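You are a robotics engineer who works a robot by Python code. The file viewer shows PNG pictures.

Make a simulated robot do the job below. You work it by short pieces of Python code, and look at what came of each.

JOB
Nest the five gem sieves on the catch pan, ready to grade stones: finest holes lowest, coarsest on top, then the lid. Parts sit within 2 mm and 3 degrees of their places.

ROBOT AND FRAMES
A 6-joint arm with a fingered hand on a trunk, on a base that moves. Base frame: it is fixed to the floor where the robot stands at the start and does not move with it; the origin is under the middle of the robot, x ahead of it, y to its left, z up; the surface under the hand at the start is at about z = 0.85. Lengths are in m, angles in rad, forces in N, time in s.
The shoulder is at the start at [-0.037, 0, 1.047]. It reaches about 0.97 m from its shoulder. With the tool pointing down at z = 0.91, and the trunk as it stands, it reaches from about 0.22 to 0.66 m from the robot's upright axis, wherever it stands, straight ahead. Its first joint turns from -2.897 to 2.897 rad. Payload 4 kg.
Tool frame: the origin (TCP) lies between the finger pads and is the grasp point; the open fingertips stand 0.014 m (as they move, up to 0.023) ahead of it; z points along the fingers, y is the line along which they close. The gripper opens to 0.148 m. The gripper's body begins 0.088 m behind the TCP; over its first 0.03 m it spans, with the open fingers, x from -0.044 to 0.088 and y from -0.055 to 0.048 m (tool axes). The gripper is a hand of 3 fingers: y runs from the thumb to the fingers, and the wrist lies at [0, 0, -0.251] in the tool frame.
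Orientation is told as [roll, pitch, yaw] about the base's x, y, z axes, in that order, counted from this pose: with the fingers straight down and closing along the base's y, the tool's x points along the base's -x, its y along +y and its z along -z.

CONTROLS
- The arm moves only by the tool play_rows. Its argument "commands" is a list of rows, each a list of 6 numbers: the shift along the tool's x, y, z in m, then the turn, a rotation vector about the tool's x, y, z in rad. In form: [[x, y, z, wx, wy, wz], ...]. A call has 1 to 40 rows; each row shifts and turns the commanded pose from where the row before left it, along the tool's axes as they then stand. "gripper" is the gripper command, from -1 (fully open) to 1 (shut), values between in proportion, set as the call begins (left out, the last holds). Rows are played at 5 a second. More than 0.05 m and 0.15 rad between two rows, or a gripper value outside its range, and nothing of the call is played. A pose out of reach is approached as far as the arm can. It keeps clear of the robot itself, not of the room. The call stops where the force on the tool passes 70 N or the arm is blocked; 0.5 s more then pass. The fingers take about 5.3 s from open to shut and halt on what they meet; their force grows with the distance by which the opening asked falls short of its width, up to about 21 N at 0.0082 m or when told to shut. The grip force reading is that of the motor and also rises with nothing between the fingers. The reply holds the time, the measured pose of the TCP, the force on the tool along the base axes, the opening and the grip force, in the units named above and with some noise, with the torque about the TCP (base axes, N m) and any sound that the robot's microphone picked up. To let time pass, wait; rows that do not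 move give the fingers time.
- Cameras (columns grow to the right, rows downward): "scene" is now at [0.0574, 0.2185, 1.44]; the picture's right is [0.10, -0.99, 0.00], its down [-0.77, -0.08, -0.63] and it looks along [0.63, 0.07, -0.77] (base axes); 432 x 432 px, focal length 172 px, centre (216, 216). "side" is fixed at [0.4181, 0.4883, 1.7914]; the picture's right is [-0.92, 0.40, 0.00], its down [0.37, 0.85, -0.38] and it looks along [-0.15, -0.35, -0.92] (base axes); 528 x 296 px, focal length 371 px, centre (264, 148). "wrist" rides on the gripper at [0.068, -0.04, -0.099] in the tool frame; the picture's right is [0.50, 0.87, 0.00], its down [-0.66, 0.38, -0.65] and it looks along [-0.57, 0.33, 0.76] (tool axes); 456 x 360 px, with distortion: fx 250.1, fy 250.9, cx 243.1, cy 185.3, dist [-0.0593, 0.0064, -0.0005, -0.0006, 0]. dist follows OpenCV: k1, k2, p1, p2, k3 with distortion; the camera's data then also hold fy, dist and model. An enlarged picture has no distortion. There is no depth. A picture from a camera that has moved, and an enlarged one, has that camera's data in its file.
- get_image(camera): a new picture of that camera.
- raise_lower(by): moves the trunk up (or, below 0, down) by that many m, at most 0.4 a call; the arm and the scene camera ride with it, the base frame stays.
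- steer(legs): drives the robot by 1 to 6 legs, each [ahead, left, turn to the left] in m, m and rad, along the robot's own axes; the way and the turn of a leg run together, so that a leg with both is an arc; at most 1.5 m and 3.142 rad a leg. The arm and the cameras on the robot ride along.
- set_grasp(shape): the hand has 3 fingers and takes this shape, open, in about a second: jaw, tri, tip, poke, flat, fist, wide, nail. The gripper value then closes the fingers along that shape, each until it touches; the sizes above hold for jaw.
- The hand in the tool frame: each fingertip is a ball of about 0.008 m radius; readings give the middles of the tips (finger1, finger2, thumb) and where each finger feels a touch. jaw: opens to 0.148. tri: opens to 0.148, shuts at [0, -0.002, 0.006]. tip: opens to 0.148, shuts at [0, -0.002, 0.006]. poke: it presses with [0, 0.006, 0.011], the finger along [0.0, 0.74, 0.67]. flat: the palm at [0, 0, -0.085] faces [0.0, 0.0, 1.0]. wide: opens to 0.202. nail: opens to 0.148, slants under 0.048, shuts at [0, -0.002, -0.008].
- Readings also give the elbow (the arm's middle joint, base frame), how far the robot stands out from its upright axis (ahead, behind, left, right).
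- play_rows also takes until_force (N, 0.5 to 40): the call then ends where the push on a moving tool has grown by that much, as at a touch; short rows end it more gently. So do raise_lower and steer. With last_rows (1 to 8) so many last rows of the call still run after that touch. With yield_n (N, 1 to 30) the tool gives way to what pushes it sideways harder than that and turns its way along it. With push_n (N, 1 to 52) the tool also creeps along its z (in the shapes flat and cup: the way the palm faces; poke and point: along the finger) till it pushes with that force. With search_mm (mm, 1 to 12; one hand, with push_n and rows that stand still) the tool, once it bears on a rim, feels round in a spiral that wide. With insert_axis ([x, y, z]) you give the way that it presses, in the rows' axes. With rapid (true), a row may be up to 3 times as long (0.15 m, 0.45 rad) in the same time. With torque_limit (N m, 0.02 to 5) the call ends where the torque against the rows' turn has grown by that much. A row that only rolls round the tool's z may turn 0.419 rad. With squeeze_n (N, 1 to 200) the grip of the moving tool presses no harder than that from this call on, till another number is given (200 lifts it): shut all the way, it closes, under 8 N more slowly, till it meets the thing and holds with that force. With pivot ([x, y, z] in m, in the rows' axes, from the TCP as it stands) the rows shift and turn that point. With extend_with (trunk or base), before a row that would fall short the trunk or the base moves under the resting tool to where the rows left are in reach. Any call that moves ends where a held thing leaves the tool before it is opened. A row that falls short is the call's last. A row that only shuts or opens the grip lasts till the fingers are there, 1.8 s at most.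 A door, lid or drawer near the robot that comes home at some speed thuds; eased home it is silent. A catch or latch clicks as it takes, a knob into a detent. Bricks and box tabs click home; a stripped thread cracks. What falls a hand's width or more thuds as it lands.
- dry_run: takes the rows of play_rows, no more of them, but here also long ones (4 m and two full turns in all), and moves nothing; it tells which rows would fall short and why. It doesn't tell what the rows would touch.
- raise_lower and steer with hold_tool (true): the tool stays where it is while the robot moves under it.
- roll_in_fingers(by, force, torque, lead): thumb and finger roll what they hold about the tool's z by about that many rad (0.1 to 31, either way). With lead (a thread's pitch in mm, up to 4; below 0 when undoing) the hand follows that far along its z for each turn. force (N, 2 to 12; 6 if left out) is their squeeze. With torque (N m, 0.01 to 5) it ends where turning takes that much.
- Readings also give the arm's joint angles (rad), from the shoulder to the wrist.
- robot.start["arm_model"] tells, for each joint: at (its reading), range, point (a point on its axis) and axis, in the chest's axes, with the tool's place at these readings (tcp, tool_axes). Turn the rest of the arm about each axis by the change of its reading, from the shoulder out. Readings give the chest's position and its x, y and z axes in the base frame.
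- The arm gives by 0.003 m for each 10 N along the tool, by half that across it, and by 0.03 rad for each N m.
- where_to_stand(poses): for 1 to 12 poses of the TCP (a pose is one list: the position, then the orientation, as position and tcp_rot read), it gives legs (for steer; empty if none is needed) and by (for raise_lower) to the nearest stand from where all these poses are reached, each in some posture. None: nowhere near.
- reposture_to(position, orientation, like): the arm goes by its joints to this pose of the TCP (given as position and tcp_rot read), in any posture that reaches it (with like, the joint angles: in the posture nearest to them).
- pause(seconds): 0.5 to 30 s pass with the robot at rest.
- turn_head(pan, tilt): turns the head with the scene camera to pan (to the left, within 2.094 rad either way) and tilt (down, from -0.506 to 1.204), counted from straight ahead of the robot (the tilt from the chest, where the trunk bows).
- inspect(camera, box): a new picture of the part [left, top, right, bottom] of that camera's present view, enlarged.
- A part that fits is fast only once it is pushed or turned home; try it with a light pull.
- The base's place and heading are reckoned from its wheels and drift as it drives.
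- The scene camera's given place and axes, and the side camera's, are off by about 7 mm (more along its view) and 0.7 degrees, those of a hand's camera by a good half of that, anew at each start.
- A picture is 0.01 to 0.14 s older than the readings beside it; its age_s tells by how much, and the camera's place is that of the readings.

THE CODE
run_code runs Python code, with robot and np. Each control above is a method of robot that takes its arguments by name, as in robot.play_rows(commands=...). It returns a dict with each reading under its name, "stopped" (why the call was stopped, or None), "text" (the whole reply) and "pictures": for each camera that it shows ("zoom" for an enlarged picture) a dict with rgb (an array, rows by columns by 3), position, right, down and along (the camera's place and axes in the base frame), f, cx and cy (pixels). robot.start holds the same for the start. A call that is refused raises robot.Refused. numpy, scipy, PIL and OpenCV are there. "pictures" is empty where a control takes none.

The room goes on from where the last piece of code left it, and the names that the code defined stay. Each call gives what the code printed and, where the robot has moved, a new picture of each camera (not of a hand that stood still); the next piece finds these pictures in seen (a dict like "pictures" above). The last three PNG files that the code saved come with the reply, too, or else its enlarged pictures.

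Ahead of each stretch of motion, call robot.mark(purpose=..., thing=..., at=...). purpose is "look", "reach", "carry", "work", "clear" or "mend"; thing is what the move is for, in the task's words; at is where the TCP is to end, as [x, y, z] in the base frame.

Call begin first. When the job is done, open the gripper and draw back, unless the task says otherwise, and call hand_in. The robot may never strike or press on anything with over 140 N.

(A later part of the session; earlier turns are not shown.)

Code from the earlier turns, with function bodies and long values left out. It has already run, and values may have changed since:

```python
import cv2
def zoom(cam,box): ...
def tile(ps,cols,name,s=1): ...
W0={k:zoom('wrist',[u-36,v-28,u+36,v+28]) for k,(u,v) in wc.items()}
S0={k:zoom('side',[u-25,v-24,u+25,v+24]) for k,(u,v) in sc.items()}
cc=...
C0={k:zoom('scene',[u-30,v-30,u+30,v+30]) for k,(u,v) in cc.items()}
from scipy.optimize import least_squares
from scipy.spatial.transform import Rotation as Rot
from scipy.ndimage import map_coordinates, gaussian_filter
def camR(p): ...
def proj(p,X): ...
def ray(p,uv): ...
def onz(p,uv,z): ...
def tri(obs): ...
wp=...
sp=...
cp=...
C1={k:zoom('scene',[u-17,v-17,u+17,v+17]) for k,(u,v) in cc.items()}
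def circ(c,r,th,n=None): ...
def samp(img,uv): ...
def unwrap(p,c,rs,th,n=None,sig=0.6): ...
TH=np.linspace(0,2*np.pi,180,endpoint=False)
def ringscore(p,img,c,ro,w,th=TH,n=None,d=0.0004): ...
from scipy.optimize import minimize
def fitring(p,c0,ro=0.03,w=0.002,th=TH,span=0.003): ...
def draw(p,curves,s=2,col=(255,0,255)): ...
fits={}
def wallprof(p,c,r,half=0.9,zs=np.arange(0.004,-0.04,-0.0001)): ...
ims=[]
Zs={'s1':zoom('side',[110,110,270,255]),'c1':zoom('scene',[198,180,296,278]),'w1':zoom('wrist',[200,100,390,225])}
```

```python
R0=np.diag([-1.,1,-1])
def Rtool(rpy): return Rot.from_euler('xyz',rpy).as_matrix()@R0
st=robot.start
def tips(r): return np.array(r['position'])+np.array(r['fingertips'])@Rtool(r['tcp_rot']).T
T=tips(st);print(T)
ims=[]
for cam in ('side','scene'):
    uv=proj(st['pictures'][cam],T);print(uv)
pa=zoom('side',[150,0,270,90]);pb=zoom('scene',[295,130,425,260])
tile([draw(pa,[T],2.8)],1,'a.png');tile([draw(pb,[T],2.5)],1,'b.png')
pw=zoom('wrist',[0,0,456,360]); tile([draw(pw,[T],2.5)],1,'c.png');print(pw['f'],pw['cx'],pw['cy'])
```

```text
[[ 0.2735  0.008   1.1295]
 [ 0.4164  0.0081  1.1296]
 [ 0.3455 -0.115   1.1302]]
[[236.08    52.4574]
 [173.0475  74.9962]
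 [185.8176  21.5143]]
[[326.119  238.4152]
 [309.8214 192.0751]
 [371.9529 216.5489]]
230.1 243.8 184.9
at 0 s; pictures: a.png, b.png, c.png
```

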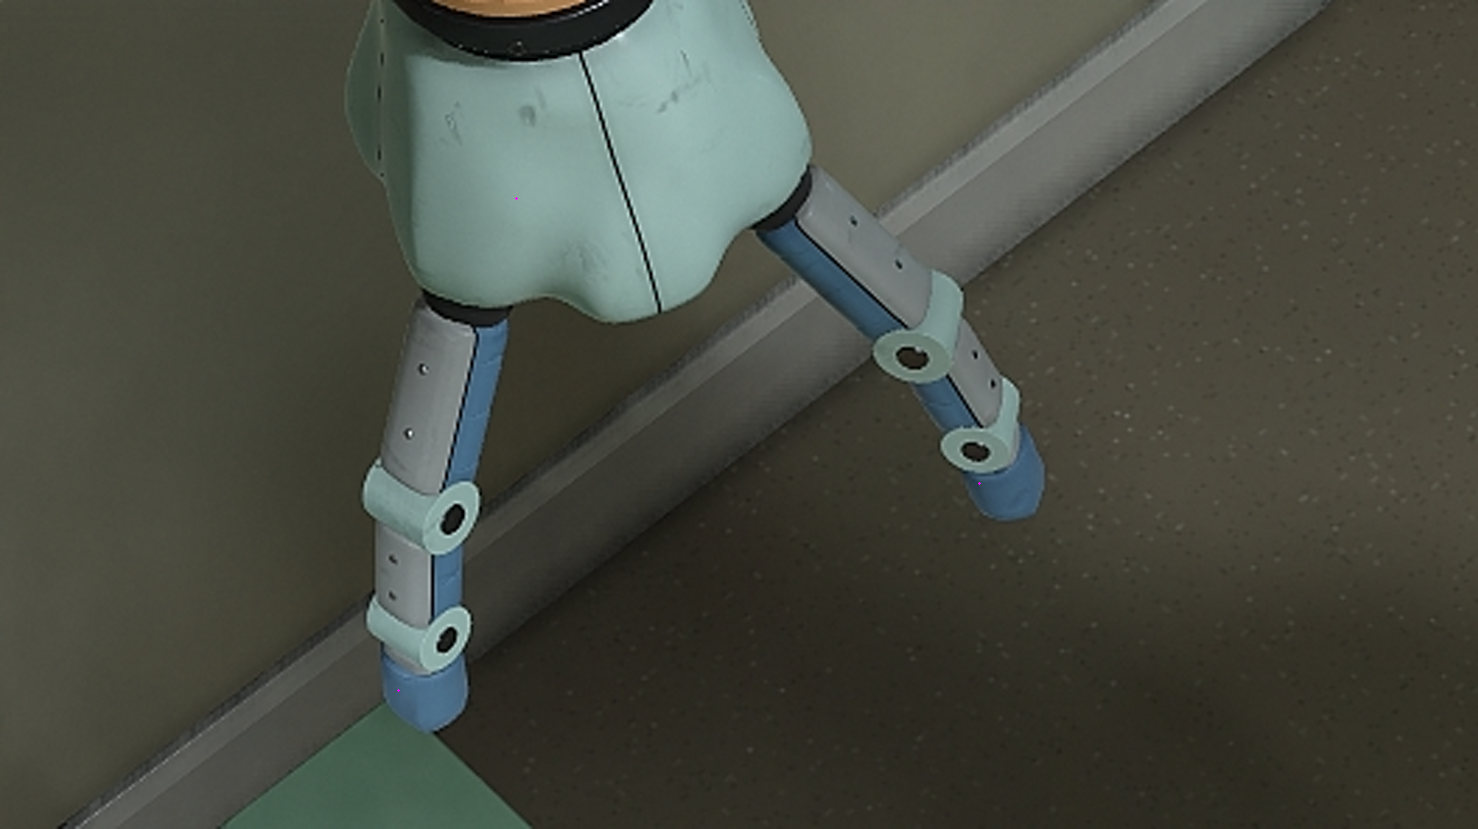

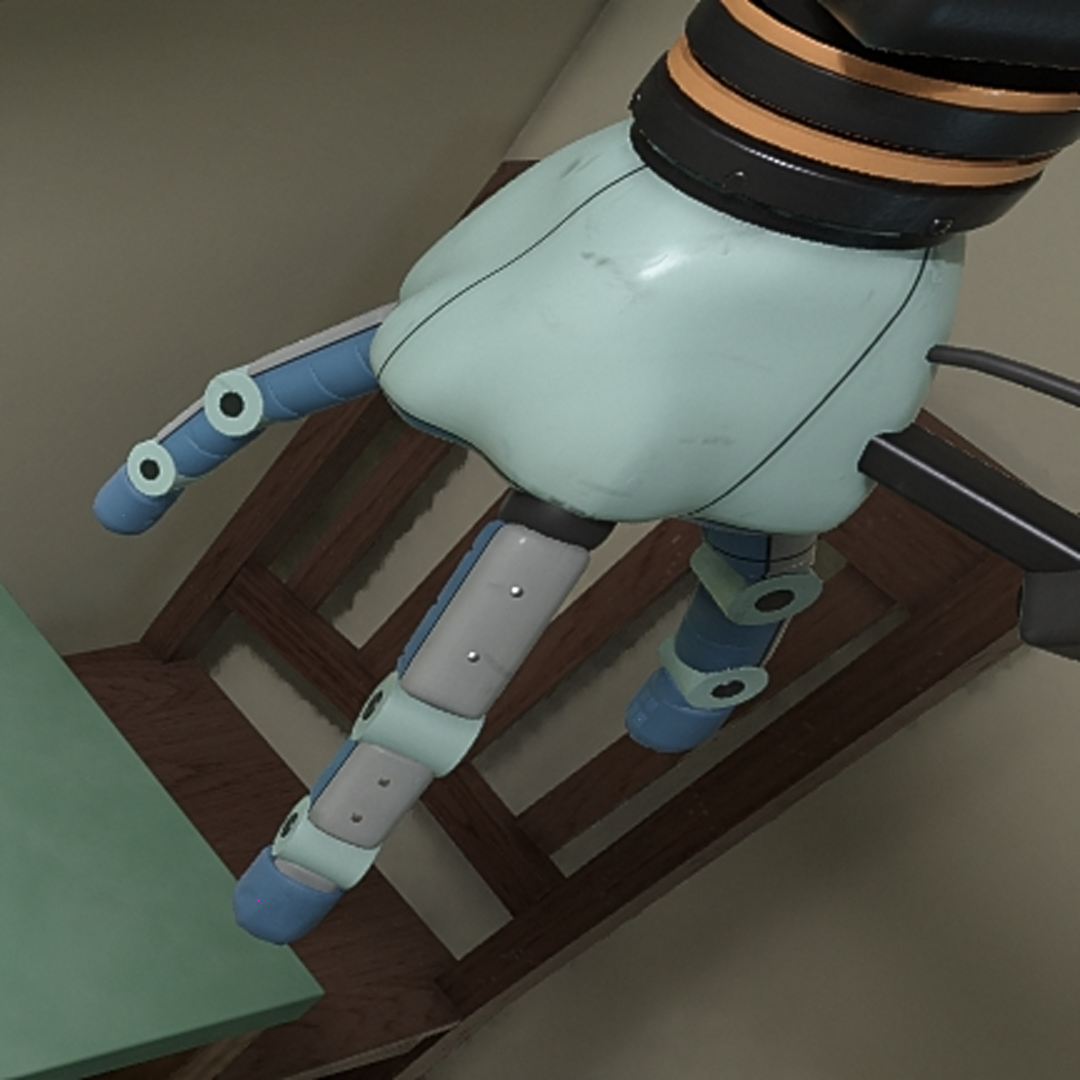

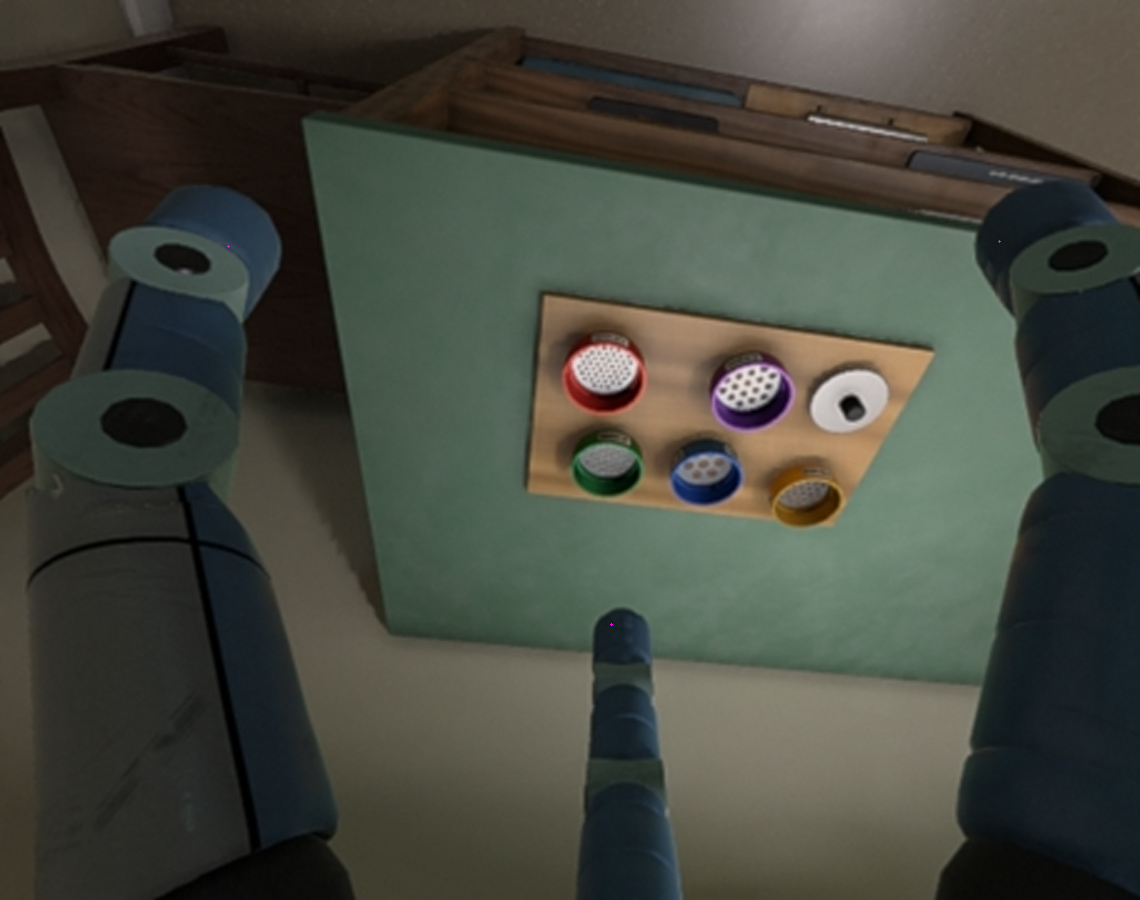

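```python
# lid disc and knob fits
def fitedge(p,c0,r0,th=TH,span=0.003,rspan=0.0015):
    img=gaussian_filter(p['rgb'].astype(float),(0.6,0.6,0))
    def sc_(c,r,t):
        a=samp(img,proj(p,circ(c,r-0.0004,t)));b=samp(img,proj(p,circ(c,r+0.0004,t)))
        return np.mean(np.sign((a-b).sum(1))*np.sqrt(np.linalg.norm(a-b,axis=1)+2))
    best=max((sc_([c0[0]+dx,c0[1]+dy,c0[2]],r,th[::3]),dx,dy,r) for dx in np.arange(-span,span+1e-9,0.0005) for dy in np.arange(-span,span+1e-9,0.0005) for r in np.arange(r0-rspan,r0+rspan+1e-9,0.0005))
    x0=np.array(best[1:])*1e3
    o=minimize(lambda v:-sc_([c0[0]+v[0]/1e3,c0[1]+v[1]/1e3,c0[2]],v[2]/1e3,th),x0,method='Nelder-Mead',options=dict(initial_simplex=np.vstack([x0,x0+0.3*np.eye(3)]),xatol=0.005))
    v=o.x/1e3
    return np.array([c0[0]+v[0],c0[1]+v[1],c0[2]]),v[2],-o.fun
OBS=[] # (name, cam, pic, uv, sigma_m)
ims=[]
for cam,p,uv,uk in (('side',S0['lid'],((576-385)/1.3+116,(574-385)/1.3),((572-385)/1.3+116,(558-385)/1.3)),('wrist',W0['lid'],(1139-912,546-360),(1156-912,582-360)),('scene',C1['lid'],((968-648)/1.5,330/1.5),((972-648)/1.5,285/1.5))):
    c,r,s=fitedge(p,onz(p,uv,0.87)[0],0.029);print('lid',cam,c,r,s)
    c2,r2,s=fitedge(p,onz(p,uk,0.886)[0],0.0065,span=0.001,rspan=0.0005);print('knob',cam,c2,r2,s)
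    OBS.append(('lid',cam,p,proj(p,c)[0],0.0002));OBS.append(('knob',cam,p,proj(p,c2)[0],0.0003))
    ims.append(draw(p,[circ(c,r,TH[::3]),circ(c2,r2,TH[::10])],1))
tile(ims,3,'a.png')
c,ro,w,s=fitring(S0['red'],[0.469,0.0368,0.886],ro=0.0293,span=0.0008);print(c,ro,w)
for (k,cam),(p,c,ro,w) in fits.items():
    OBS.append((k,cam,p,proj(p,c)[0],0.00015 if w>0.001 else 0.001))
for n,s_,c_,w_ in (('b0',(619,69),(675,440),(836,108)),('b1',(343,295),(514,184),(807,450)),('b2',(702,696),(50,279),(1335,508)),('b3',(983,432),(138,574),(1511,208))):
    OBS+= [(n,'side',Zs['s1'],np.array(s_)/2.5,0.0006),(n,'scene',Zs['c1'],np.array(c_)/1.7,0.0006),(n,'wrist',Zs['w1'],np.array([w_[0]-775.2,w_[1]])/1.7,0.0006)]
OBS+=[('t0','scene',pb,np.array([323,992])/2.5,0.001),('t0','wrist',pw,np.array([303,119])/2.5,0.001)]
OBS+=[('f1','side',pa,np.array([1007,485])/2.8,0.001),('f2','side',pa,np.array([426,695])/2.8,0.001),
      ('f1','scene',pb,np.array([273,905])/2.5,0.001),('f2','scene',pb,np.array([123,505])/2.5,0.001),('f3','scene',pb,np.array([665,718])/2.5,0.001),
      ('f2','wrist',pw,np.array([622,633])/2.5,0.001)]
def corr(p,e):
    # e: 3 shifts (camera axes), 3 turns (camera axes)
    Rm=camR(p); R2=Rot.from_rotvec(e[3:]).as_matrix()@Rm
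    q=dict(p); q['position']=p['position']+Rm.T@e[:3]; q['right'],q['down'],q['along']=R2
    return q
SV=['green','red','yellow','purple','blue']
def unpack(x):
    E={'side':x[0:6],'scene':x[6:12],'wrist':x[12:18]};P={};i=20
    for k in SV: P[k]=np.r_[x[i:i+2],x[18]];i+=2
    for k in ['b0','b1','b2','b3']: P[k]=np.r_[x[i:i+2],x[19]];i+=2
    P['lid']=x[i:i+3];P['knob']=np.r_[x[i:i+2],x[i+3]];i+=4
    P['pan']=x[i:i+3];P['t0']=x[i+3:i+6];i+=6
    for j in range(3):P['f%d'%(j+1)]=T[j]+[0,0,x[i]]
    return E,P
def resid(x):
    E,P=unpack(x);r=[]
    for n,cam,p,uv,s in OBS:
        q=corr(p,E[cam]);d=np.linalg.norm(P[n]-q['position'])
        r+=list((proj(q,P[n])[0]-uv)/q['f']*d/s)
    for cam,k in (('side',1),('scene',1),('wrist',0.55)):
        r+=list(E[cam]/(k*np.array([.004,.004,.008,.007,.007,.007])))
    r.append(x[-1]/0.002)
    return np.array(r)
x0=np.r_[np.zeros(18),0.886,0.862,np.concatenate([fits[k,'scene'][1][:2] for k in SV]),[.44,-.01,.6,.05,.52,.3,.34,.25],[.402,.215,.87,.886],[.305,.46,.886],[.4,-.14,.85],0]
o=least_squares(resid,x0,x_scale=0.001);E,P=unpack(o.x);xB=o.x
print(o.cost,E);print(P);print(np.sqrt(np.diag(np.linalg.inv(o.jac.T@o.jac))));print(o.fun.round(1))
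print(robot.where_to_stand(poses=[[*P[k][:2],0.88,0,0,0] for k in SV+['lid','pan']]+[[*P['pan'][:2],1.05,0,0,0]])['text'])
```

```text
lid side [0.4015 0.2132 0.87  ] 0.028250404341075282 9.076005433105713
knob side [0.4015 0.2131 0.886 ] 0.006006029928345547 5.755557947040517
lid wrist [0.4052 0.2147 0.87  ] 0.02869256744710522 11.332035534167778
knob wrist [0.4049 0.2142 0.886 ] 0.005691746451628507 5.472320303839839
lid scene [0.401  0.2168 0.87  ] 0.028850905589442824 13.579667913055523
knob scene [0.4011 0.2167 0.886 ] 0.005996398901845467 8.168986349200908
[0.4686 0.0373 0.886 ] 0.029263540029498224 0.0018936045598290225
13.752628758485411 {'side': array([-0.0037, -0.0008, -0.0001, -0.0013,  0.0025,  0.003 ]), 'scene': array([ 0.0046,  0.0026,  0.0157, -0.0056, -0.0062,  0.003 ]), 'wrist': array([-0.0022,  0.    ,  0.0032, -0.0058,  0.0029, -0.0015])}
{'green': array([0.5482, 0.077 , 0.8846]), 'red': array([0.474 , 0.0326, 0.8846]), 'yellow': array([0.4952, 0.2436, 0.8846]), 'purple': array([0.4338, 0.1343, 0.8846]), 'blue': array([0.5159, 0.1528, 0.8846]), 'b0': array([ 0.4485, -0.0293,  0.8604]), 'b1': array([0.6232, 0.0383, 0.8604]), 'b2': array([0.5197, 0.3057, 0.8604]), 'b3': array([0.3453, 0.2384, 0.8604]), 'lid': array([0.4061, 0.2091, 0.8696]), 'knob': array([0.4061, 0.2091, 0.8851]), 'pan': array([0.3099, 0.4519, 0.8868]), 't0': array([ 0.4248, -0.1965,  0.852 ]), 'f1': array([0.2735, 0.008 , 1.1311]), 'f2': array([0.4164, 0.0081, 1.1312]), 'f3': array([ 0.3455, -0.115 ,  1.1317])}
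[0.0024 0.0025 0.0037 0.003  0.0028 0.0025 0.0015 0.0015 0.002  0.0021 0.0025 0.0021 0.0009 0.0012 0.0014 0.0021 0.0024 0.0021 0.0024 0.0025 0.0014
 0.0009 0.0011 0.0008 0.0013 0.0014 0.001  0.0009 0.0013 0.0011 0.0011 0.0009 0.0018 0.0011 0.0015 0.0017 0.001  0.0014 0.001  0.0012 0.0024 0.0024
 0.0013 0.0023 0.0024 0.0019 0.0021 0.004  0.0016]
[-0.2 -0.1  0.3  0.6 -0.  -0.1  0.3  0.5  0.4 -0.1  0.1  0.4  0.2 -0.2 -0.   0.3  0.  -0.2  0.7  0.9  0.1 -0.3  0.1 -0.4 -0.1 -0.3 -0.2 -0.1 -0.6
  0.  -0.3 -0.3  0.1  0.1 -0.3  0.1  0.1  0.5 -0.1 -0.4  0.3 -0.2  0.1  0.   0.1 -0.   0.6 -0.3  0.2  0.5 -0.3  1.2 -0.5  0.2 -0.2  0.5 -0.1 -0.4
 -0.   0.5  0.2  0.7 -0.3  0.  -0.4 -0.8 -0.3 -0.4  0.6  0.2  0.1  0.1  0.   0.1 -0.3  0.4 -0.3 -0.5 -0.3  0.1  1.3  0.9 -0.7 -0.1 -0.5  0.6 -0.9
 -0.2 -0.  -0.2  0.4  0.4  1.2  0.6  2.  -0.8 -0.9  0.4 -1.   0.   0.7 -1.5  0.8 -0.4  0.8]
legs: []
by: 0.1
at 0 s; pictures: scene, wrist, side, a.png
```

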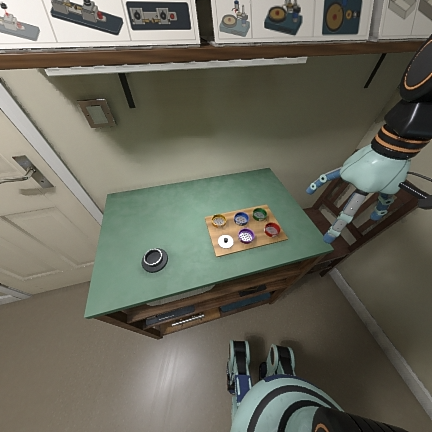

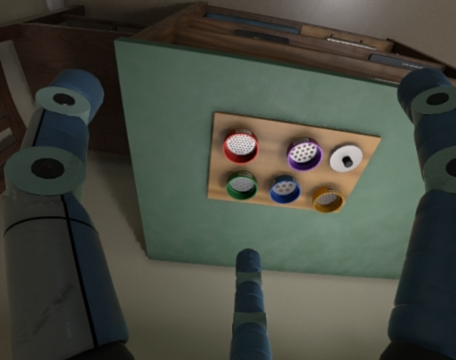

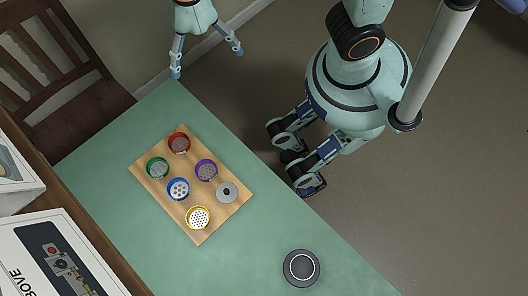

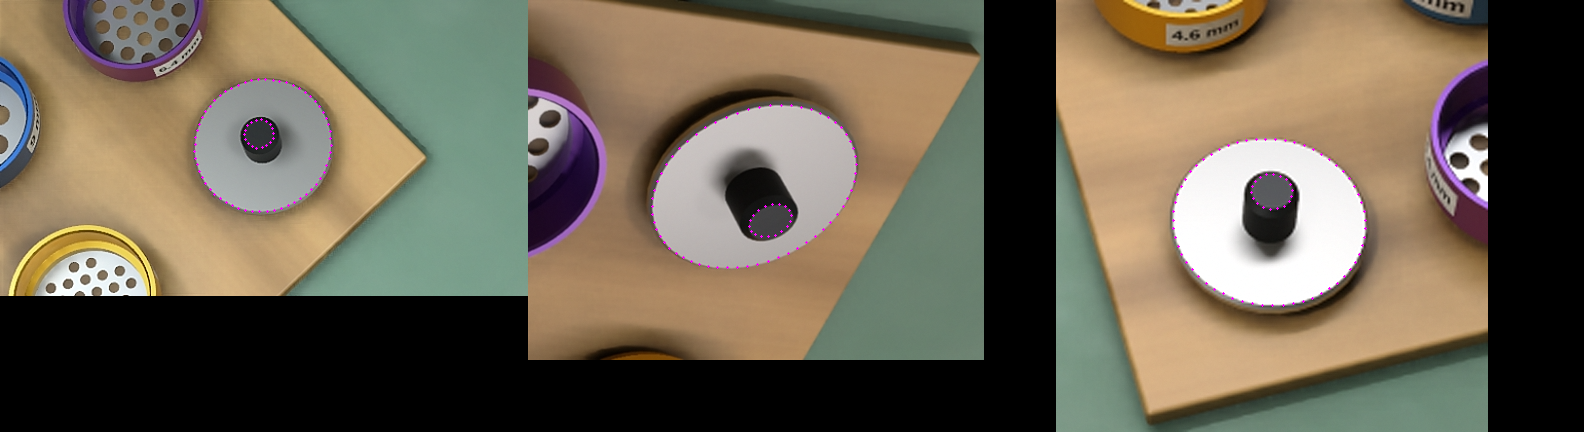

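```python
def rowto(p0,Ra,p1,Rb):
    return list(Ra.T@(np.array(p1)-p0))+list(Rot.from_matrix(Ra.T@Rb).as_rotvec())
def dry(poses,r=None):
    r=r or st
    p=np.array(r['position']);Ra=Rtool(r['tcp_rot']);rows=[]
    for q,yaw in poses:
        Rb=Rtool([0,0,yaw]);rows.append([float(a) for a in rowto(p,Ra,q,Rb)]);p=np.array(q);Ra=Rb
    return robot.dry_run(commands=rows)['text']
for yaw in (0,0.5,1.0):
    print(yaw,dry([([*P['green'][:2],0.93],0),([*P['green'][:2],0.88],0),([*P['green'][:2],0.93],0),([*P['pan'][:2],0.93],yaw),([*P['pan'][:2],0.9],yaw),([*P['pan'][:2],1.0],yaw),([*P['pan'][:2],1.03],yaw),([*P['pan'][:2],1.06],yaw)]))
def clearance(k,yaw,others,rt):
    D=np.array([[0.866,0.5,0],[-0.866,0.5,0],[0,-1,0]])@Rtool([0,0,yaw]).T
    return min(np.linalg.norm(P[k][:2]+d[:2]*rt-P[o][:2])-0.03-0.010 for d in D for o in others)
order=SV+['lid']
for i,k in enumerate(SV):
    print(k,[(int(a),round(clearance(k,np.radians(a),order[i+1:],0.047)*1e3)) for a in range(-60,61,10)])
```

```text
0 every row is in reach
fingertips at the last pose, as now bent (base frame): [[0.237, 0.492, 1.056], [0.379, 0.493, 1.056], [0.309, 0.37, 1.056]]
0.5 every row is in reach
fingertips at the last pose, as now bent (base frame): [[0.226, 0.453, 1.056], [0.351, 0.522, 1.056], [0.348, 0.38, 1.056]]
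1.0 every row is in reach
fingertips at the last pose, as now bent (base frame): [[0.236, 0.414, 1.056], [0.312, 0.533, 1.056], [0.378, 0.407, 1.056]]
green [(-60, -1), (-50, -2), (-40, -4), (-30, -4), (-20, 0), (-10, 6), (0, 13), (10, 21), (20, 19), (30, 12), (40, 6), (50, 1), (60, -1)]
red [(-60, 28), (-50, 24), (-40, 22), (-30, 23), (-20, 26), (-10, 32), (0, 38), (10, 46), (20, 45), (30, 42), (40, 40), (50, 34), (60, 28)]
yellow [(-60, 10), (-50, 13), (-40, 19), (-30, 26), (-20, 19), (-10, 13), (0, 8), (10, 6), (20, 7), (30, 10), (40, 10), (50, 9), (60, 10)]
purple [(-60, -1), (-50, -5), (-40, -7), (-30, -6), (-20, -3), (-10, -2), (0, 2), (10, 8), (20, 15), (30, 22), (40, 13), (50, 6), (60, -1)]
blue [(-60, 66), (-50, 62), (-40, 55), (-30, 48), (-20, 42), (-10, 38), (0, 37), (10, 37), (20, 40), (30, 44), (40, 51), (50, 58), (60, 66)]
at 0 s; pictures: scene, wrist, side
```

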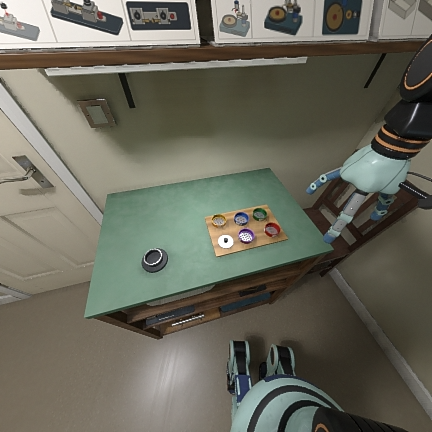

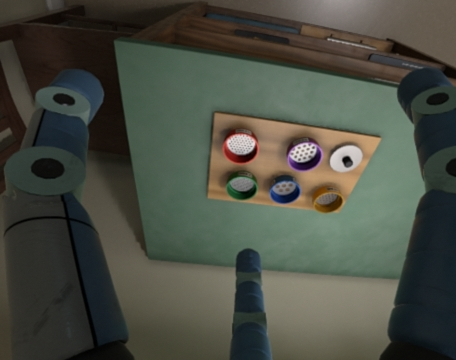

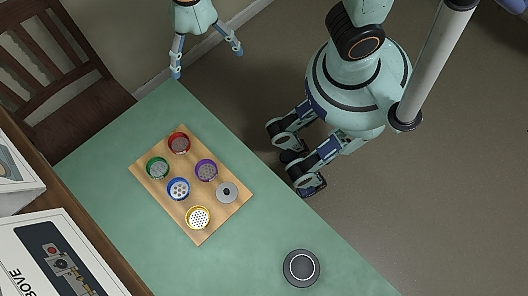

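```python
def plane(p,a,b):
    n=np.cross(ray(p,a)[0],ray(p,b)[0]);n/=np.linalg.norm(n);return n,n@p['position']
ps,pc=st['pictures']['side'],st['pictures']['scene']
n1,d1=plane(ps,(0,104),(154,295));n2,d2=plane(pc,(0,51),(410,39))
for y in (0,0.1,0.3,0.5):
    print('shelf edge',np.linalg.solve(np.array([n1,n2,[0,1,0]]),[d1,d2,y]))
for k in SV+['lid']: print(k,robot.where_to_stand(poses=[[*map(float,P[k][:2]),0.88,0,0,0.2]])['text'].replace('\n',' '))
for z in (0.9,0.95,0.98,1.0,1.02,1.05):
    print(z,[robot.where_to_stand(poses=[[*map(float,P['pan'][:2]),z,0,0,yw]])['text'].replace('\n',' ') for yw in (0,0.6)])
AM=st['arm_model']
def fk(q,r=st):
    pts=[np.array(a,float) for a in AM['point']]+[np.array(AM['tcp'],float)];ax=[np.array(a,float) for a in AM['axis']];Rt=np.array(AM['tool_axes']).T
    for i in range(7):
        if np.linalg.norm(ax[i])<0.5: continue
        M=Rot.from_rotvec(ax[i]/np.linalg.norm(ax[i])*(q[i]-AM['at'][i])).as_matrix()
        for j in range(i+1,8): pts[j]=pts[i]+M@(pts[j]-pts[i])
        for j in range(i+1,7): ax[j]=M@ax[j]
        Rt=M@Rt
    C=np.array(r['chest axes']).T;o=np.array(r['chest position'])
    return np.array([o+C@a for a in pts]),C@Rt
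def ik(p,yaw,r=st):
    def f(v):
        pts,Rt=fk([v[0],v[1],0,*v[2:]],r);return np.r_[pts[-1]-p,Rot.from_matrix(Rt.T@Rtool([0,0,yaw])).as_rotvec()]
    a=AM['at'];v=least_squares(f,[a[0],a[1],*a[3:]]).x;return np.array([v[0],v[1],0,*v[2:]])
print(fk(AM['at'])[0])
for p,yw in (([*P['green'][:2],0.88],0.22),([*P['pan'][:2],0.9],0.6),([*P['pan'][:2],1.02],0.6)):
    q=ik(np.array(p),yw);print(q);print(fk(q)[0])
```

```text
shelf edge [0.6842 0.     1.3843]
shelf edge [0.6462 0.1    1.385 ]
shelf edge [0.57   0.3    1.3863]
shelf edge [0.4938 0.5    1.3876]
green legs: [] by: 0.1
red legs: [] by: 0.0
yellow legs: [] by: 0.1
purple legs: [] by: 0.0
blue legs: [] by: 0.0
lid legs: [] by: 0.0
0.9 ['legs: [] by: 0.0', 'legs: [] by: 0.0']
0.95 ['legs: [] by: 0.1', 'legs: [] by: 0.1']
0.98 ['legs: [] by: 0.1', 'legs: [] by: 0.1']
1.0 ['legs: [] by: 0.1', 'legs: [] by: 0.1']
1.02 ['legs: [] by: 0.1', 'legs: [] by: 0.1']
1.05 ['legs: [] by: 0.1', 'legs: [] by: 0.1']
[[-0.0674  0.0007  0.8816]
 [-0.0373  0.0007  1.0464]
 [-0.0374  0.0029  1.1587]
 [-0.0001  0.004   1.4209]
 [ 0.1154 -0.0079  1.4352]
 [ 0.344  -0.0328  1.3867]
 [ 0.344  -0.0328  1.3167]
 [ 0.344  -0.0328  1.136 ]]
[-0.1351  0.5729  0.      1.4173 -0.0292  0.9726 -1.6413]
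[[-0.0674  0.0007  0.8816]
 [-0.0373  0.0007  1.0464]
 [ 0.039   0.0089  1.1284]
 [ 0.2445  0.0324  1.2939]
 [ 0.3562  0.048   1.263 ]
 [ 0.5483  0.077   1.1307]
 [ 0.5483  0.077   1.0606]
 [ 0.5482  0.077   0.88  ]]
[-0.9496  0.5653  0.      1.501  -0.1769  0.9768 -1.1292]
[[-0.0674  0.0007  0.8816]
 [-0.0373  0.0007  1.0464]
 [ 0.0141  0.0496  1.1334]
 [ 0.149   0.19    1.3131]
 [ 0.2117  0.2837  1.2822]
 [ 0.31    0.4519  1.1507]
 [ 0.31    0.4519  1.0806]
 [ 0.3099  0.4519  0.9   ]]
[-0.9819  0.4494  0.      1.3398 -0.1576  1.255  -1.1471]
[[-0.0674  0.0007  0.8816]
 [-0.0373  0.0007  1.0464]
 [ 0.0075  0.0413  1.141 ]
 [ 0.1278  0.1645  1.3423]
 [ 0.1937  0.2611  1.3436]
 [ 0.31    0.4519  1.2707]
 [ 0.31    0.4519  1.2006]
 [ 0.3099  0.4519  1.02  ]]
at 0 s; pictures: scene, wrist, side
```

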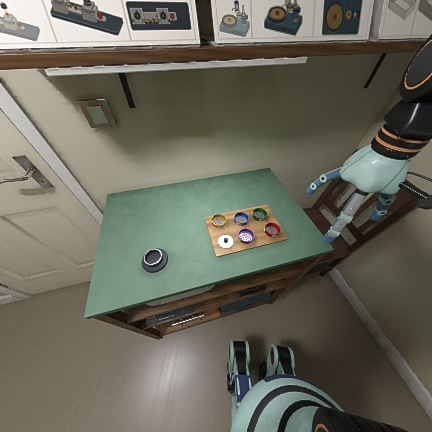

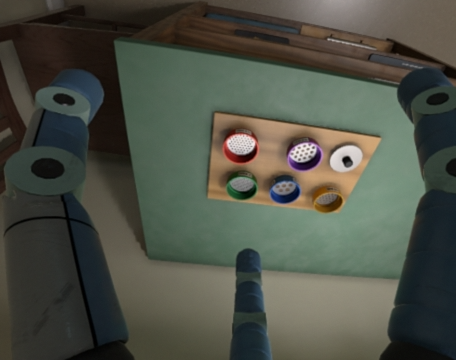

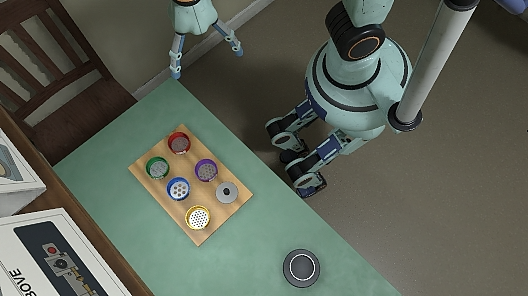

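```python
last=st;LOG=[]
def gv(w): return float(1-2*w/0.148)
def show(r):
    print({k:r.get(k) for k in ('time_s','position','tcp_rot','force','wrist_torque','width','gripper_force','stopped')})
def play(rows,**kw):
    global last
    last=robot.play_rows(commands=[[float(a) for a in r] for r in rows],**kw);LOG.append({k:v for k,v in last.items() if k!='pictures'});return last
def blend(pts,rad):
    pts=[np.array(p,float) for p in pts];out=[pts[0]]
    for i in range(1,len(pts)-1):
        a,b,c=pts[i-1],pts[i],pts[i+1];la,lc=np.linalg.norm(a-b),np.linalg.norm(c-b)
        ra,rc=rad[i-1] if isinstance(rad,list) else (rad,rad)
        A=b+(a-b)/la*min(ra,la*(1 if i==1 else .5));C=b+(c-b)/lc*min(rc,lc*(1 if i==len(pts)-2 else .5))
        for t in np.linspace(0,1,30): out.append((1-t)**2*A+2*t*(1-t)*b+t*t*C)
    out.append(pts[-1]);return np.array(out)
def plan(wps,yaw,n=None,rad=0.04,vmax=0.04,turn=(0,1),frm=None,rp=(0,0)):
    r=frm or last
    p=np.array(r['position'],float);Ra=Rtool(r['tcp_rot']);Rb=Rtool([rp[0],rp[1],yaw])
    D=blend([p]+list(wps),rad);s=np.r_[0,np.cumsum(np.linalg.norm(np.diff(D,axis=0),axis=1))];L=s[-1]
    n=n or max(4,int(np.ceil(L*1.5/vmax)))
    t=np.arange(1,n+1)/n;u=3*t*t-2*t**3
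    rv=Rot.from_matrix(Ra.T@Rb).as_rotvec();rows=[];Rp=Ra;path=[]
    for a in u:
        q=np.array([np.interp(a*L,s,D[:,j]) for j in range(3)])
        Rq=Ra@Rot.from_rotvec(rv*np.clip((a-turn[0])/(turn[1]-turn[0]),0,1)).as_matrix()
        rows.append(rowto(p,Rp,q,Rq));p,Rp=q,Rq;path.append(q)
    plan.path=np.array(path);return rows
def mark(purpose,thing,at): robot.mark(purpose=purpose,thing=thing,at=[round(float(a),4) for a in at])
NAME={'green':'2 mm sieve (green)','red':'3.2 mm sieve (red)','yellow':'4.6 mm sieve (yellow)','purple':'6.4 mm sieve (purple)','blue':'9 mm sieve (blue)','lid':'lid'}
g=P['green']
mark('reach',NAME['green'],[g[0],g[1],0.884])
rows=plan([[g[0],g[1],0.985],[g[0],g[1],0.935]],np.radians(13),n=14,rad=[(0.1,0.045)])
r=play(rows,gripper=gv(0.082));print(r['text'])
```

```text
time_s: 3.2
position: [0.5473, 0.0772, 0.9345]
tcp_rot: [0.003, 0.0, 0.226]
force: [-0.1, -1.0, -0.4]
wrist_torque: [-0.02, -0.01, 0.01]
width: 0.0821
gripper_force: 0.1
shape: jaw
fingertips: [[0.0421, 0.025, 0.0063], [-0.0417, 0.025, 0.0061], [0.0, -0.049, 0.0054]]
joint angles: [-0.14, 0.504, 0.0, 1.372, -0.024, 1.087, -1.648]
elbow: [0.2285, 0.0323, 1.3132]
joints allow a turn about the tool's z of: [4.538, -1.222]
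trunk travel left (down, up): [-0.198, 0.119]
robot x, y, heading: [0.0007, -0.0009, -0.0]
stands out: [0.61, 0.309, 0.333, 0.26]
chest position: [-0.0668, 0.0007, 1.0518]
chest axes: [[0.9838, 0.0, -0.1795], [0.0, 1.0, 0.0], [0.1795, 0.0, 0.9838]]
head pan, tilt: [0.105, 0.885]
at 3 s; pictures: scene, wrist, side
```

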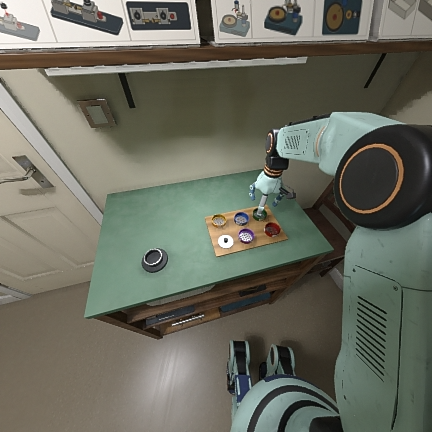

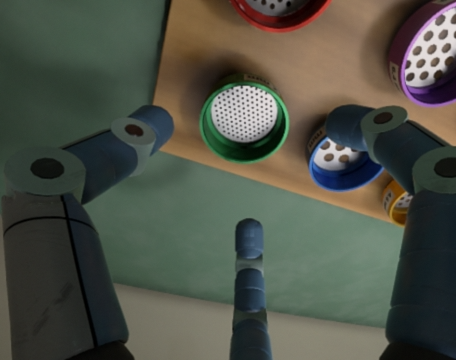

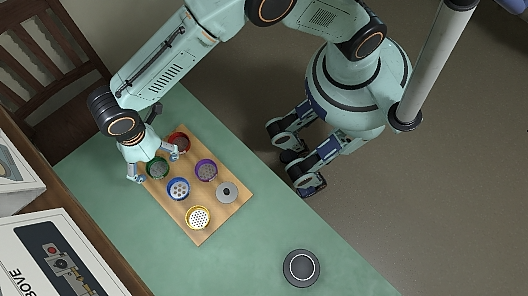

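```python
def wzoom(X,half=None,cam='wrist',rad=0.036):
    base=robot.get_image(camera=cam)['pictures'][cam]
    uv=proj(corr(base,E[cam]),circ(X,rad,TH[::10]))
    H,Wd=base['rgb'].shape[:2]
    box=[max(0,uv[:,0].min()),max(0,uv[:,1].min()),min(Wd,uv[:,0].max()),min(H,uv[:,1].max())]
    return zoom(cam,[int(round(b)) for b in box])
rr=robot.get_image(camera='wrist');print(rr['text'],{a:b for a,b in rr['pictures']['wrist'].items() if a!='rgb'})
ims=[]
for k in ['green','blue','purple']:
    p=wzoom(P[k]);q=corr(p,E['wrist']);print(p['position'],p['along'])
    c,ro,w,s=fitring(q,P[k],ro=0.0295);print(k,c,c-P[k],ro,w,s)
    fits[k,'w1']=(p,q,c,ro,w)
    ims.append(draw(q,[circ(c,ro,TH[::3]),circ(c,ro-w,TH[::3])],1.1))
tile(ims,3,'a.png')
pw=zoom('wrist',[90,60,400,300]);tile([draw(corr(pw,E['wrist']),[tips(last)],2)],1,'b.png')
p1=zoom('scene',[235,165,305,235]);p2=zoom('side',[110,110,210,200])
tile([draw(corr(p1,E['scene']),[tips(last)],1.5),draw(corr(p2,E['side']),[tips(last)],2)],2,'c.png')
for (k,cam),v in fits.items():
    if cam in E:
        p,c,ro,w=v;q=corr(p,E[cam]);print(k,cam,round(1e3*ro*np.linalg.norm(P[k]-q['position'])/np.linalg.norm(c-p['position']),2),end='; ')
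```

```text
taken {'position': array([0.4889, 0.0223, 1.0354]), 'right': array([-0.6814,  0.7319,  0.0031]), 'down': array([0.5551, 0.514 , 0.6541]), 'along': array([ 0.4771,  0.4474, -0.7565]), 'f': 250.1, 'cx': 243.1, 'cy': 185.3, 'fy': 250.9, 'dist': array([-0.0593,  0.0064, -0.0005, -0.0006,  0.    ]), 'model': 'radial', 'age_s': 0.049}
[0.4889 0.0223 1.0354] [ 0.4771  0.4474 -0.7565]
green [0.548  0.0755 0.8846] [-0.0002 -0.0015  0.    ] 0.029065116469195084 0.0019233914530899644 20.82048268820582
[0.4889 0.0223 1.0354] [ 0.4771  0.4474 -0.7565]
blue [0.5158 0.1505 0.8846] [-0.     -0.0023  0.    ] 0.029174098274617057 0.001882615166471846 15.538993049448898
[0.4889 0.0223 1.0354] [ 0.4771  0.4474 -0.7565]
purple [0.4344 0.1323 0.8846] [ 0.0006 -0.002   0.    ] 0.029274048341679296 0.0019502628417030503 19.023281082595496
green side 29.37; green wrist 29.44; green scene 29.26; red side 28.18; red wrist 29.46; red scene 29.28; yellow side 29.36; yellow wrist 29.48; yellow scene 29.29; purple side 29.36; purple wrist 29.51; purple scene 29.35; blue side 29.4; blue wrist 29.48; blue scene 29.29; pan side 29.06; pan scene 29.04;
at 3 s; pictures: a.png, b.png
```

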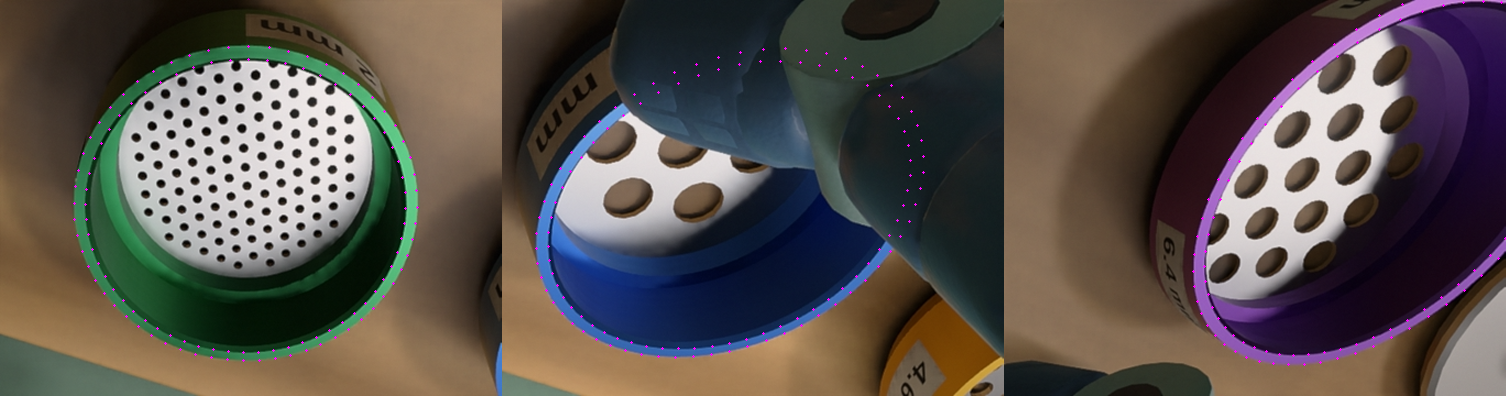

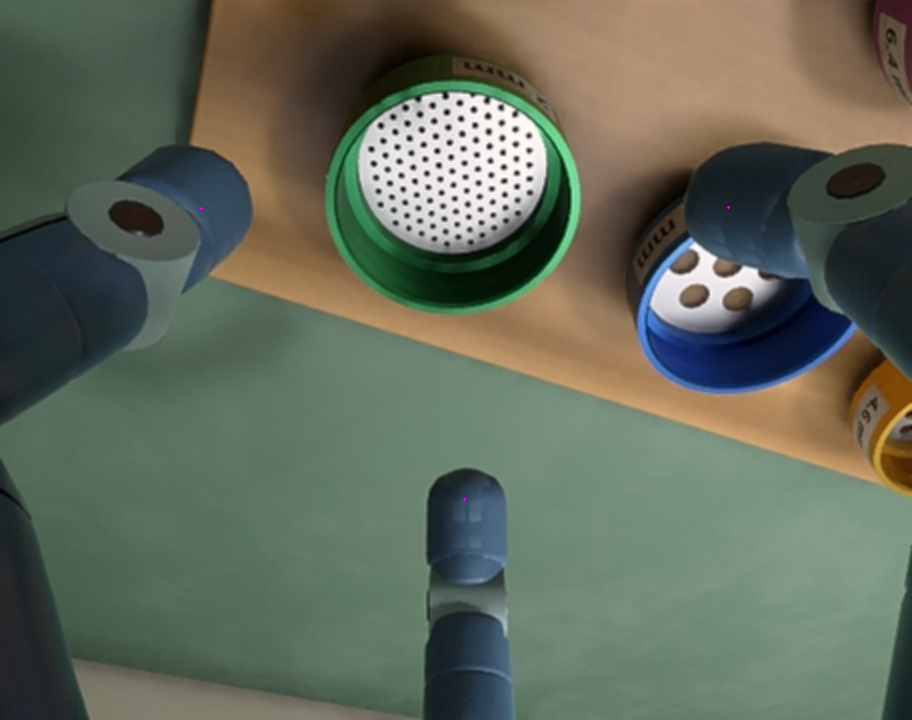

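```python
# observations: (name, cam, view, pic, uv, sigma, angular radius or None)
OB=[]
for n,cam,p,uv,s in OBS:
    ar=None
    if (n,cam) in fits and fits[n,cam][3]>0.001 and n!='pan':
        _,c,ro,w=fits[n,cam];ar=(ro-w/2)/np.linalg.norm(c-p['position'])
    OB.append((n,cam,0,p,uv,s,ar))
def addring(k,view,p,q,c,ro,w,cam='wrist',s=0.00015):
    OB.append((k,cam,view,p,proj(q,c)[0],s,(ro-w/2)/np.linalg.norm(c-q['position'])))
for k in ['green','blue','purple']: addring(k,1,*fits[k,'w1'],s=0.00015 if k=='green' else 0.0003)
T1=tips(last);FIX={'g1':T1[0],'g2':T1[1],'g3':T1[2]}
OB+=[('g2','wrist',None,pw,np.array([467,508])/2,0.0005,None),('g1','wrist',None,pw,np.array([742,200])/2,0.001,None),('g3','wrist',None,pw,np.array([197,201])/2,0.001,None)]
def bundle():
    global E,P,RM
    views=sorted({o[2] for o in OB if o[2] is not None});nb=len(xB)
    def res(x):
        E,P=unpack(x[:nb]);P.update(FIX);r=[];rm=x[nb];V={v:x[nb+1+6*i:nb+7+6*i] for i,v in enumerate(views)}
        for n,cam,v,p,uv,s,ar in OB:
            q=corr(p,E[cam]+(V[v] if cam=='wrist' and v is not None else 0));d=np.linalg.norm(P[n]-q['position'])
            r+=list((proj(q,P[n])[0]-uv)/q['f']*d/s)
            if ar: r.append((ar*d-rm)/(s*(0.4 if cam=='wrist' else 0.8)))
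        for cam,k in (('side',1),('scene',1),('wrist',0.55)): r+=list(E[cam]/(k*np.array([.004,.004,.008,.007,.007,.007])))
        for v in views: r+=list(V[v]/np.array([.0003]*3+[.0015]*3))
        r.append(x[nb-1]/0.002);return np.array(r)
    o=least_squares(res,np.r_[xB,0.0287,np.zeros(6*len(views))],x_scale=0.001)
    E,P=unpack(o.x[:nb]);RM=o.x[nb]
    print('cost',o.cost,'n',len(o.fun),'RM',RM,'worst',np.abs(o.fun).max());print(E);print({k:P[k] for k in SV+['lid','knob','pan','b0','t0']})
    print(np.sqrt(np.diag(np.linalg.inv(o.jac.T@o.jac)))[[12,13,14,15,16,17,18,20,21,42,43,44,nb]])
bundle()
```

```text
cost 25.600473267468676 n 146 RM 0.02857378884576914 worst 2.180488234773975
{'side': array([-0.0028, -0.0017,  0.0004,  0.002 ,  0.004 ,  0.0021]), 'scene': array([ 0.0045,  0.004 ,  0.0174, -0.0055, -0.0057,  0.0024]), 'wrist': array([-0.0024, -0.0007,  0.0061, -0.0063,  0.0045, -0.0015])}
{'green': array([0.5501, 0.0768, 0.88  ]), 'red': array([0.4756, 0.0323, 0.88  ]), 'yellow': array([0.4969, 0.244 , 0.88  ]), 'purple': array([0.4352, 0.1344, 0.88  ]), 'blue': array([0.5176, 0.1529, 0.88  ]), 'lid': array([0.4074, 0.2095, 0.865 ]), 'knob': array([0.4074, 0.2095, 0.8805]), 'pan': array([0.3109, 0.4532, 0.8825]), 'b0': array([ 0.45  , -0.0298,  0.8556]), 't0': array([ 0.4262, -0.1978,  0.847 ])}
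[0.0004 0.0005 0.0007 0.0019 0.0019 0.002  0.0009 0.0006 0.0005 0.0009 0.0011 0.0011 0.0001]
at 3 s; pictures: none, as the robot has not moved
```

```python
g=P['green'];ZG=0.878
mark('reach',NAME['green'],[g[0],g[1],ZG])
r=play(plan([[g[0],g[1],ZG]],np.radians(13),n=5));show(r)
r=play([[0]*6],gripper=1,squeeze_n=10);print(r['text'])
p=wzoom(P['green']);q=corr(p,E['wrist'])
c,ro,w,s=fitring(q,P['green'],ro=0.0295);print(c,c-P['green'],ro,w,s)
fits['green','w2']=(p,q,c,ro,w)
tile([draw(q,[circ(c,ro,TH[::3]),circ(c,ro-w,TH[::3]),tips(last)],2)],1,'a.png')
```

```text
{'time_s': 4.6, 'position': [0.55, 0.0774, 0.8791], 'tcp_rot': [0.003, -0.002, 0.226], 'force': [0.0, 0.4, -0.3], 'wrist_torque': [0.0, 0.04, -0.02], 'width': 0.0821, 'gripper_force': 0.0, 'stopped': None}
time_s: 6.3
position: [0.55, 0.0775, 0.879]
tcp_rot: [0.003, -0.002, 0.226]
force: [0.0, -0.3, 0.1]
mean force: [-0.18, -0.13, 0.31]
wrist_torque: [-0.01, 0.03, 0.01]
width: 0.0553
gripper_force: 9.5
shape: jaw
fingertips: [[0.0313, 0.0174, 0.0059], [-0.0296, 0.0171, 0.0064], [0.0004, -0.0348, 0.0047]]
touch: [[0.0261, 0.0145, 0.0071], [-0.025, 0.0145, 0.006], [0.0011, -0.0301, 0.0053]]
joint angles: [-0.134, 0.581, 0.0, 1.407, -0.026, 0.976, -1.649]
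elbow: [0.2445, 0.0318, 1.29]
joints allow a turn about the tool's z of: [4.538, -1.222]
trunk travel left (down, up): [-0.198, 0.119]
robot x, y, heading: [0.0007, -0.0009, -0.0]
stands out: [0.61, 0.309, 0.333, 0.26]
chest position: [-0.0667, 0.0007, 1.0518]
chest axes: [[0.9838, 0.0, -0.1795], [0.0, 1.0, 0.0], [0.1795, 0.0, 0.9838]]
head pan, tilt: [0.105, 0.885]
[0.5517 0.0774 0.88  ] [0.0016 0.0006 0.    ] 0.02958281077914352 0.0019370271933906783 16.85512135594481
at 6 s; pictures: scene, wrist, side, a.png
```

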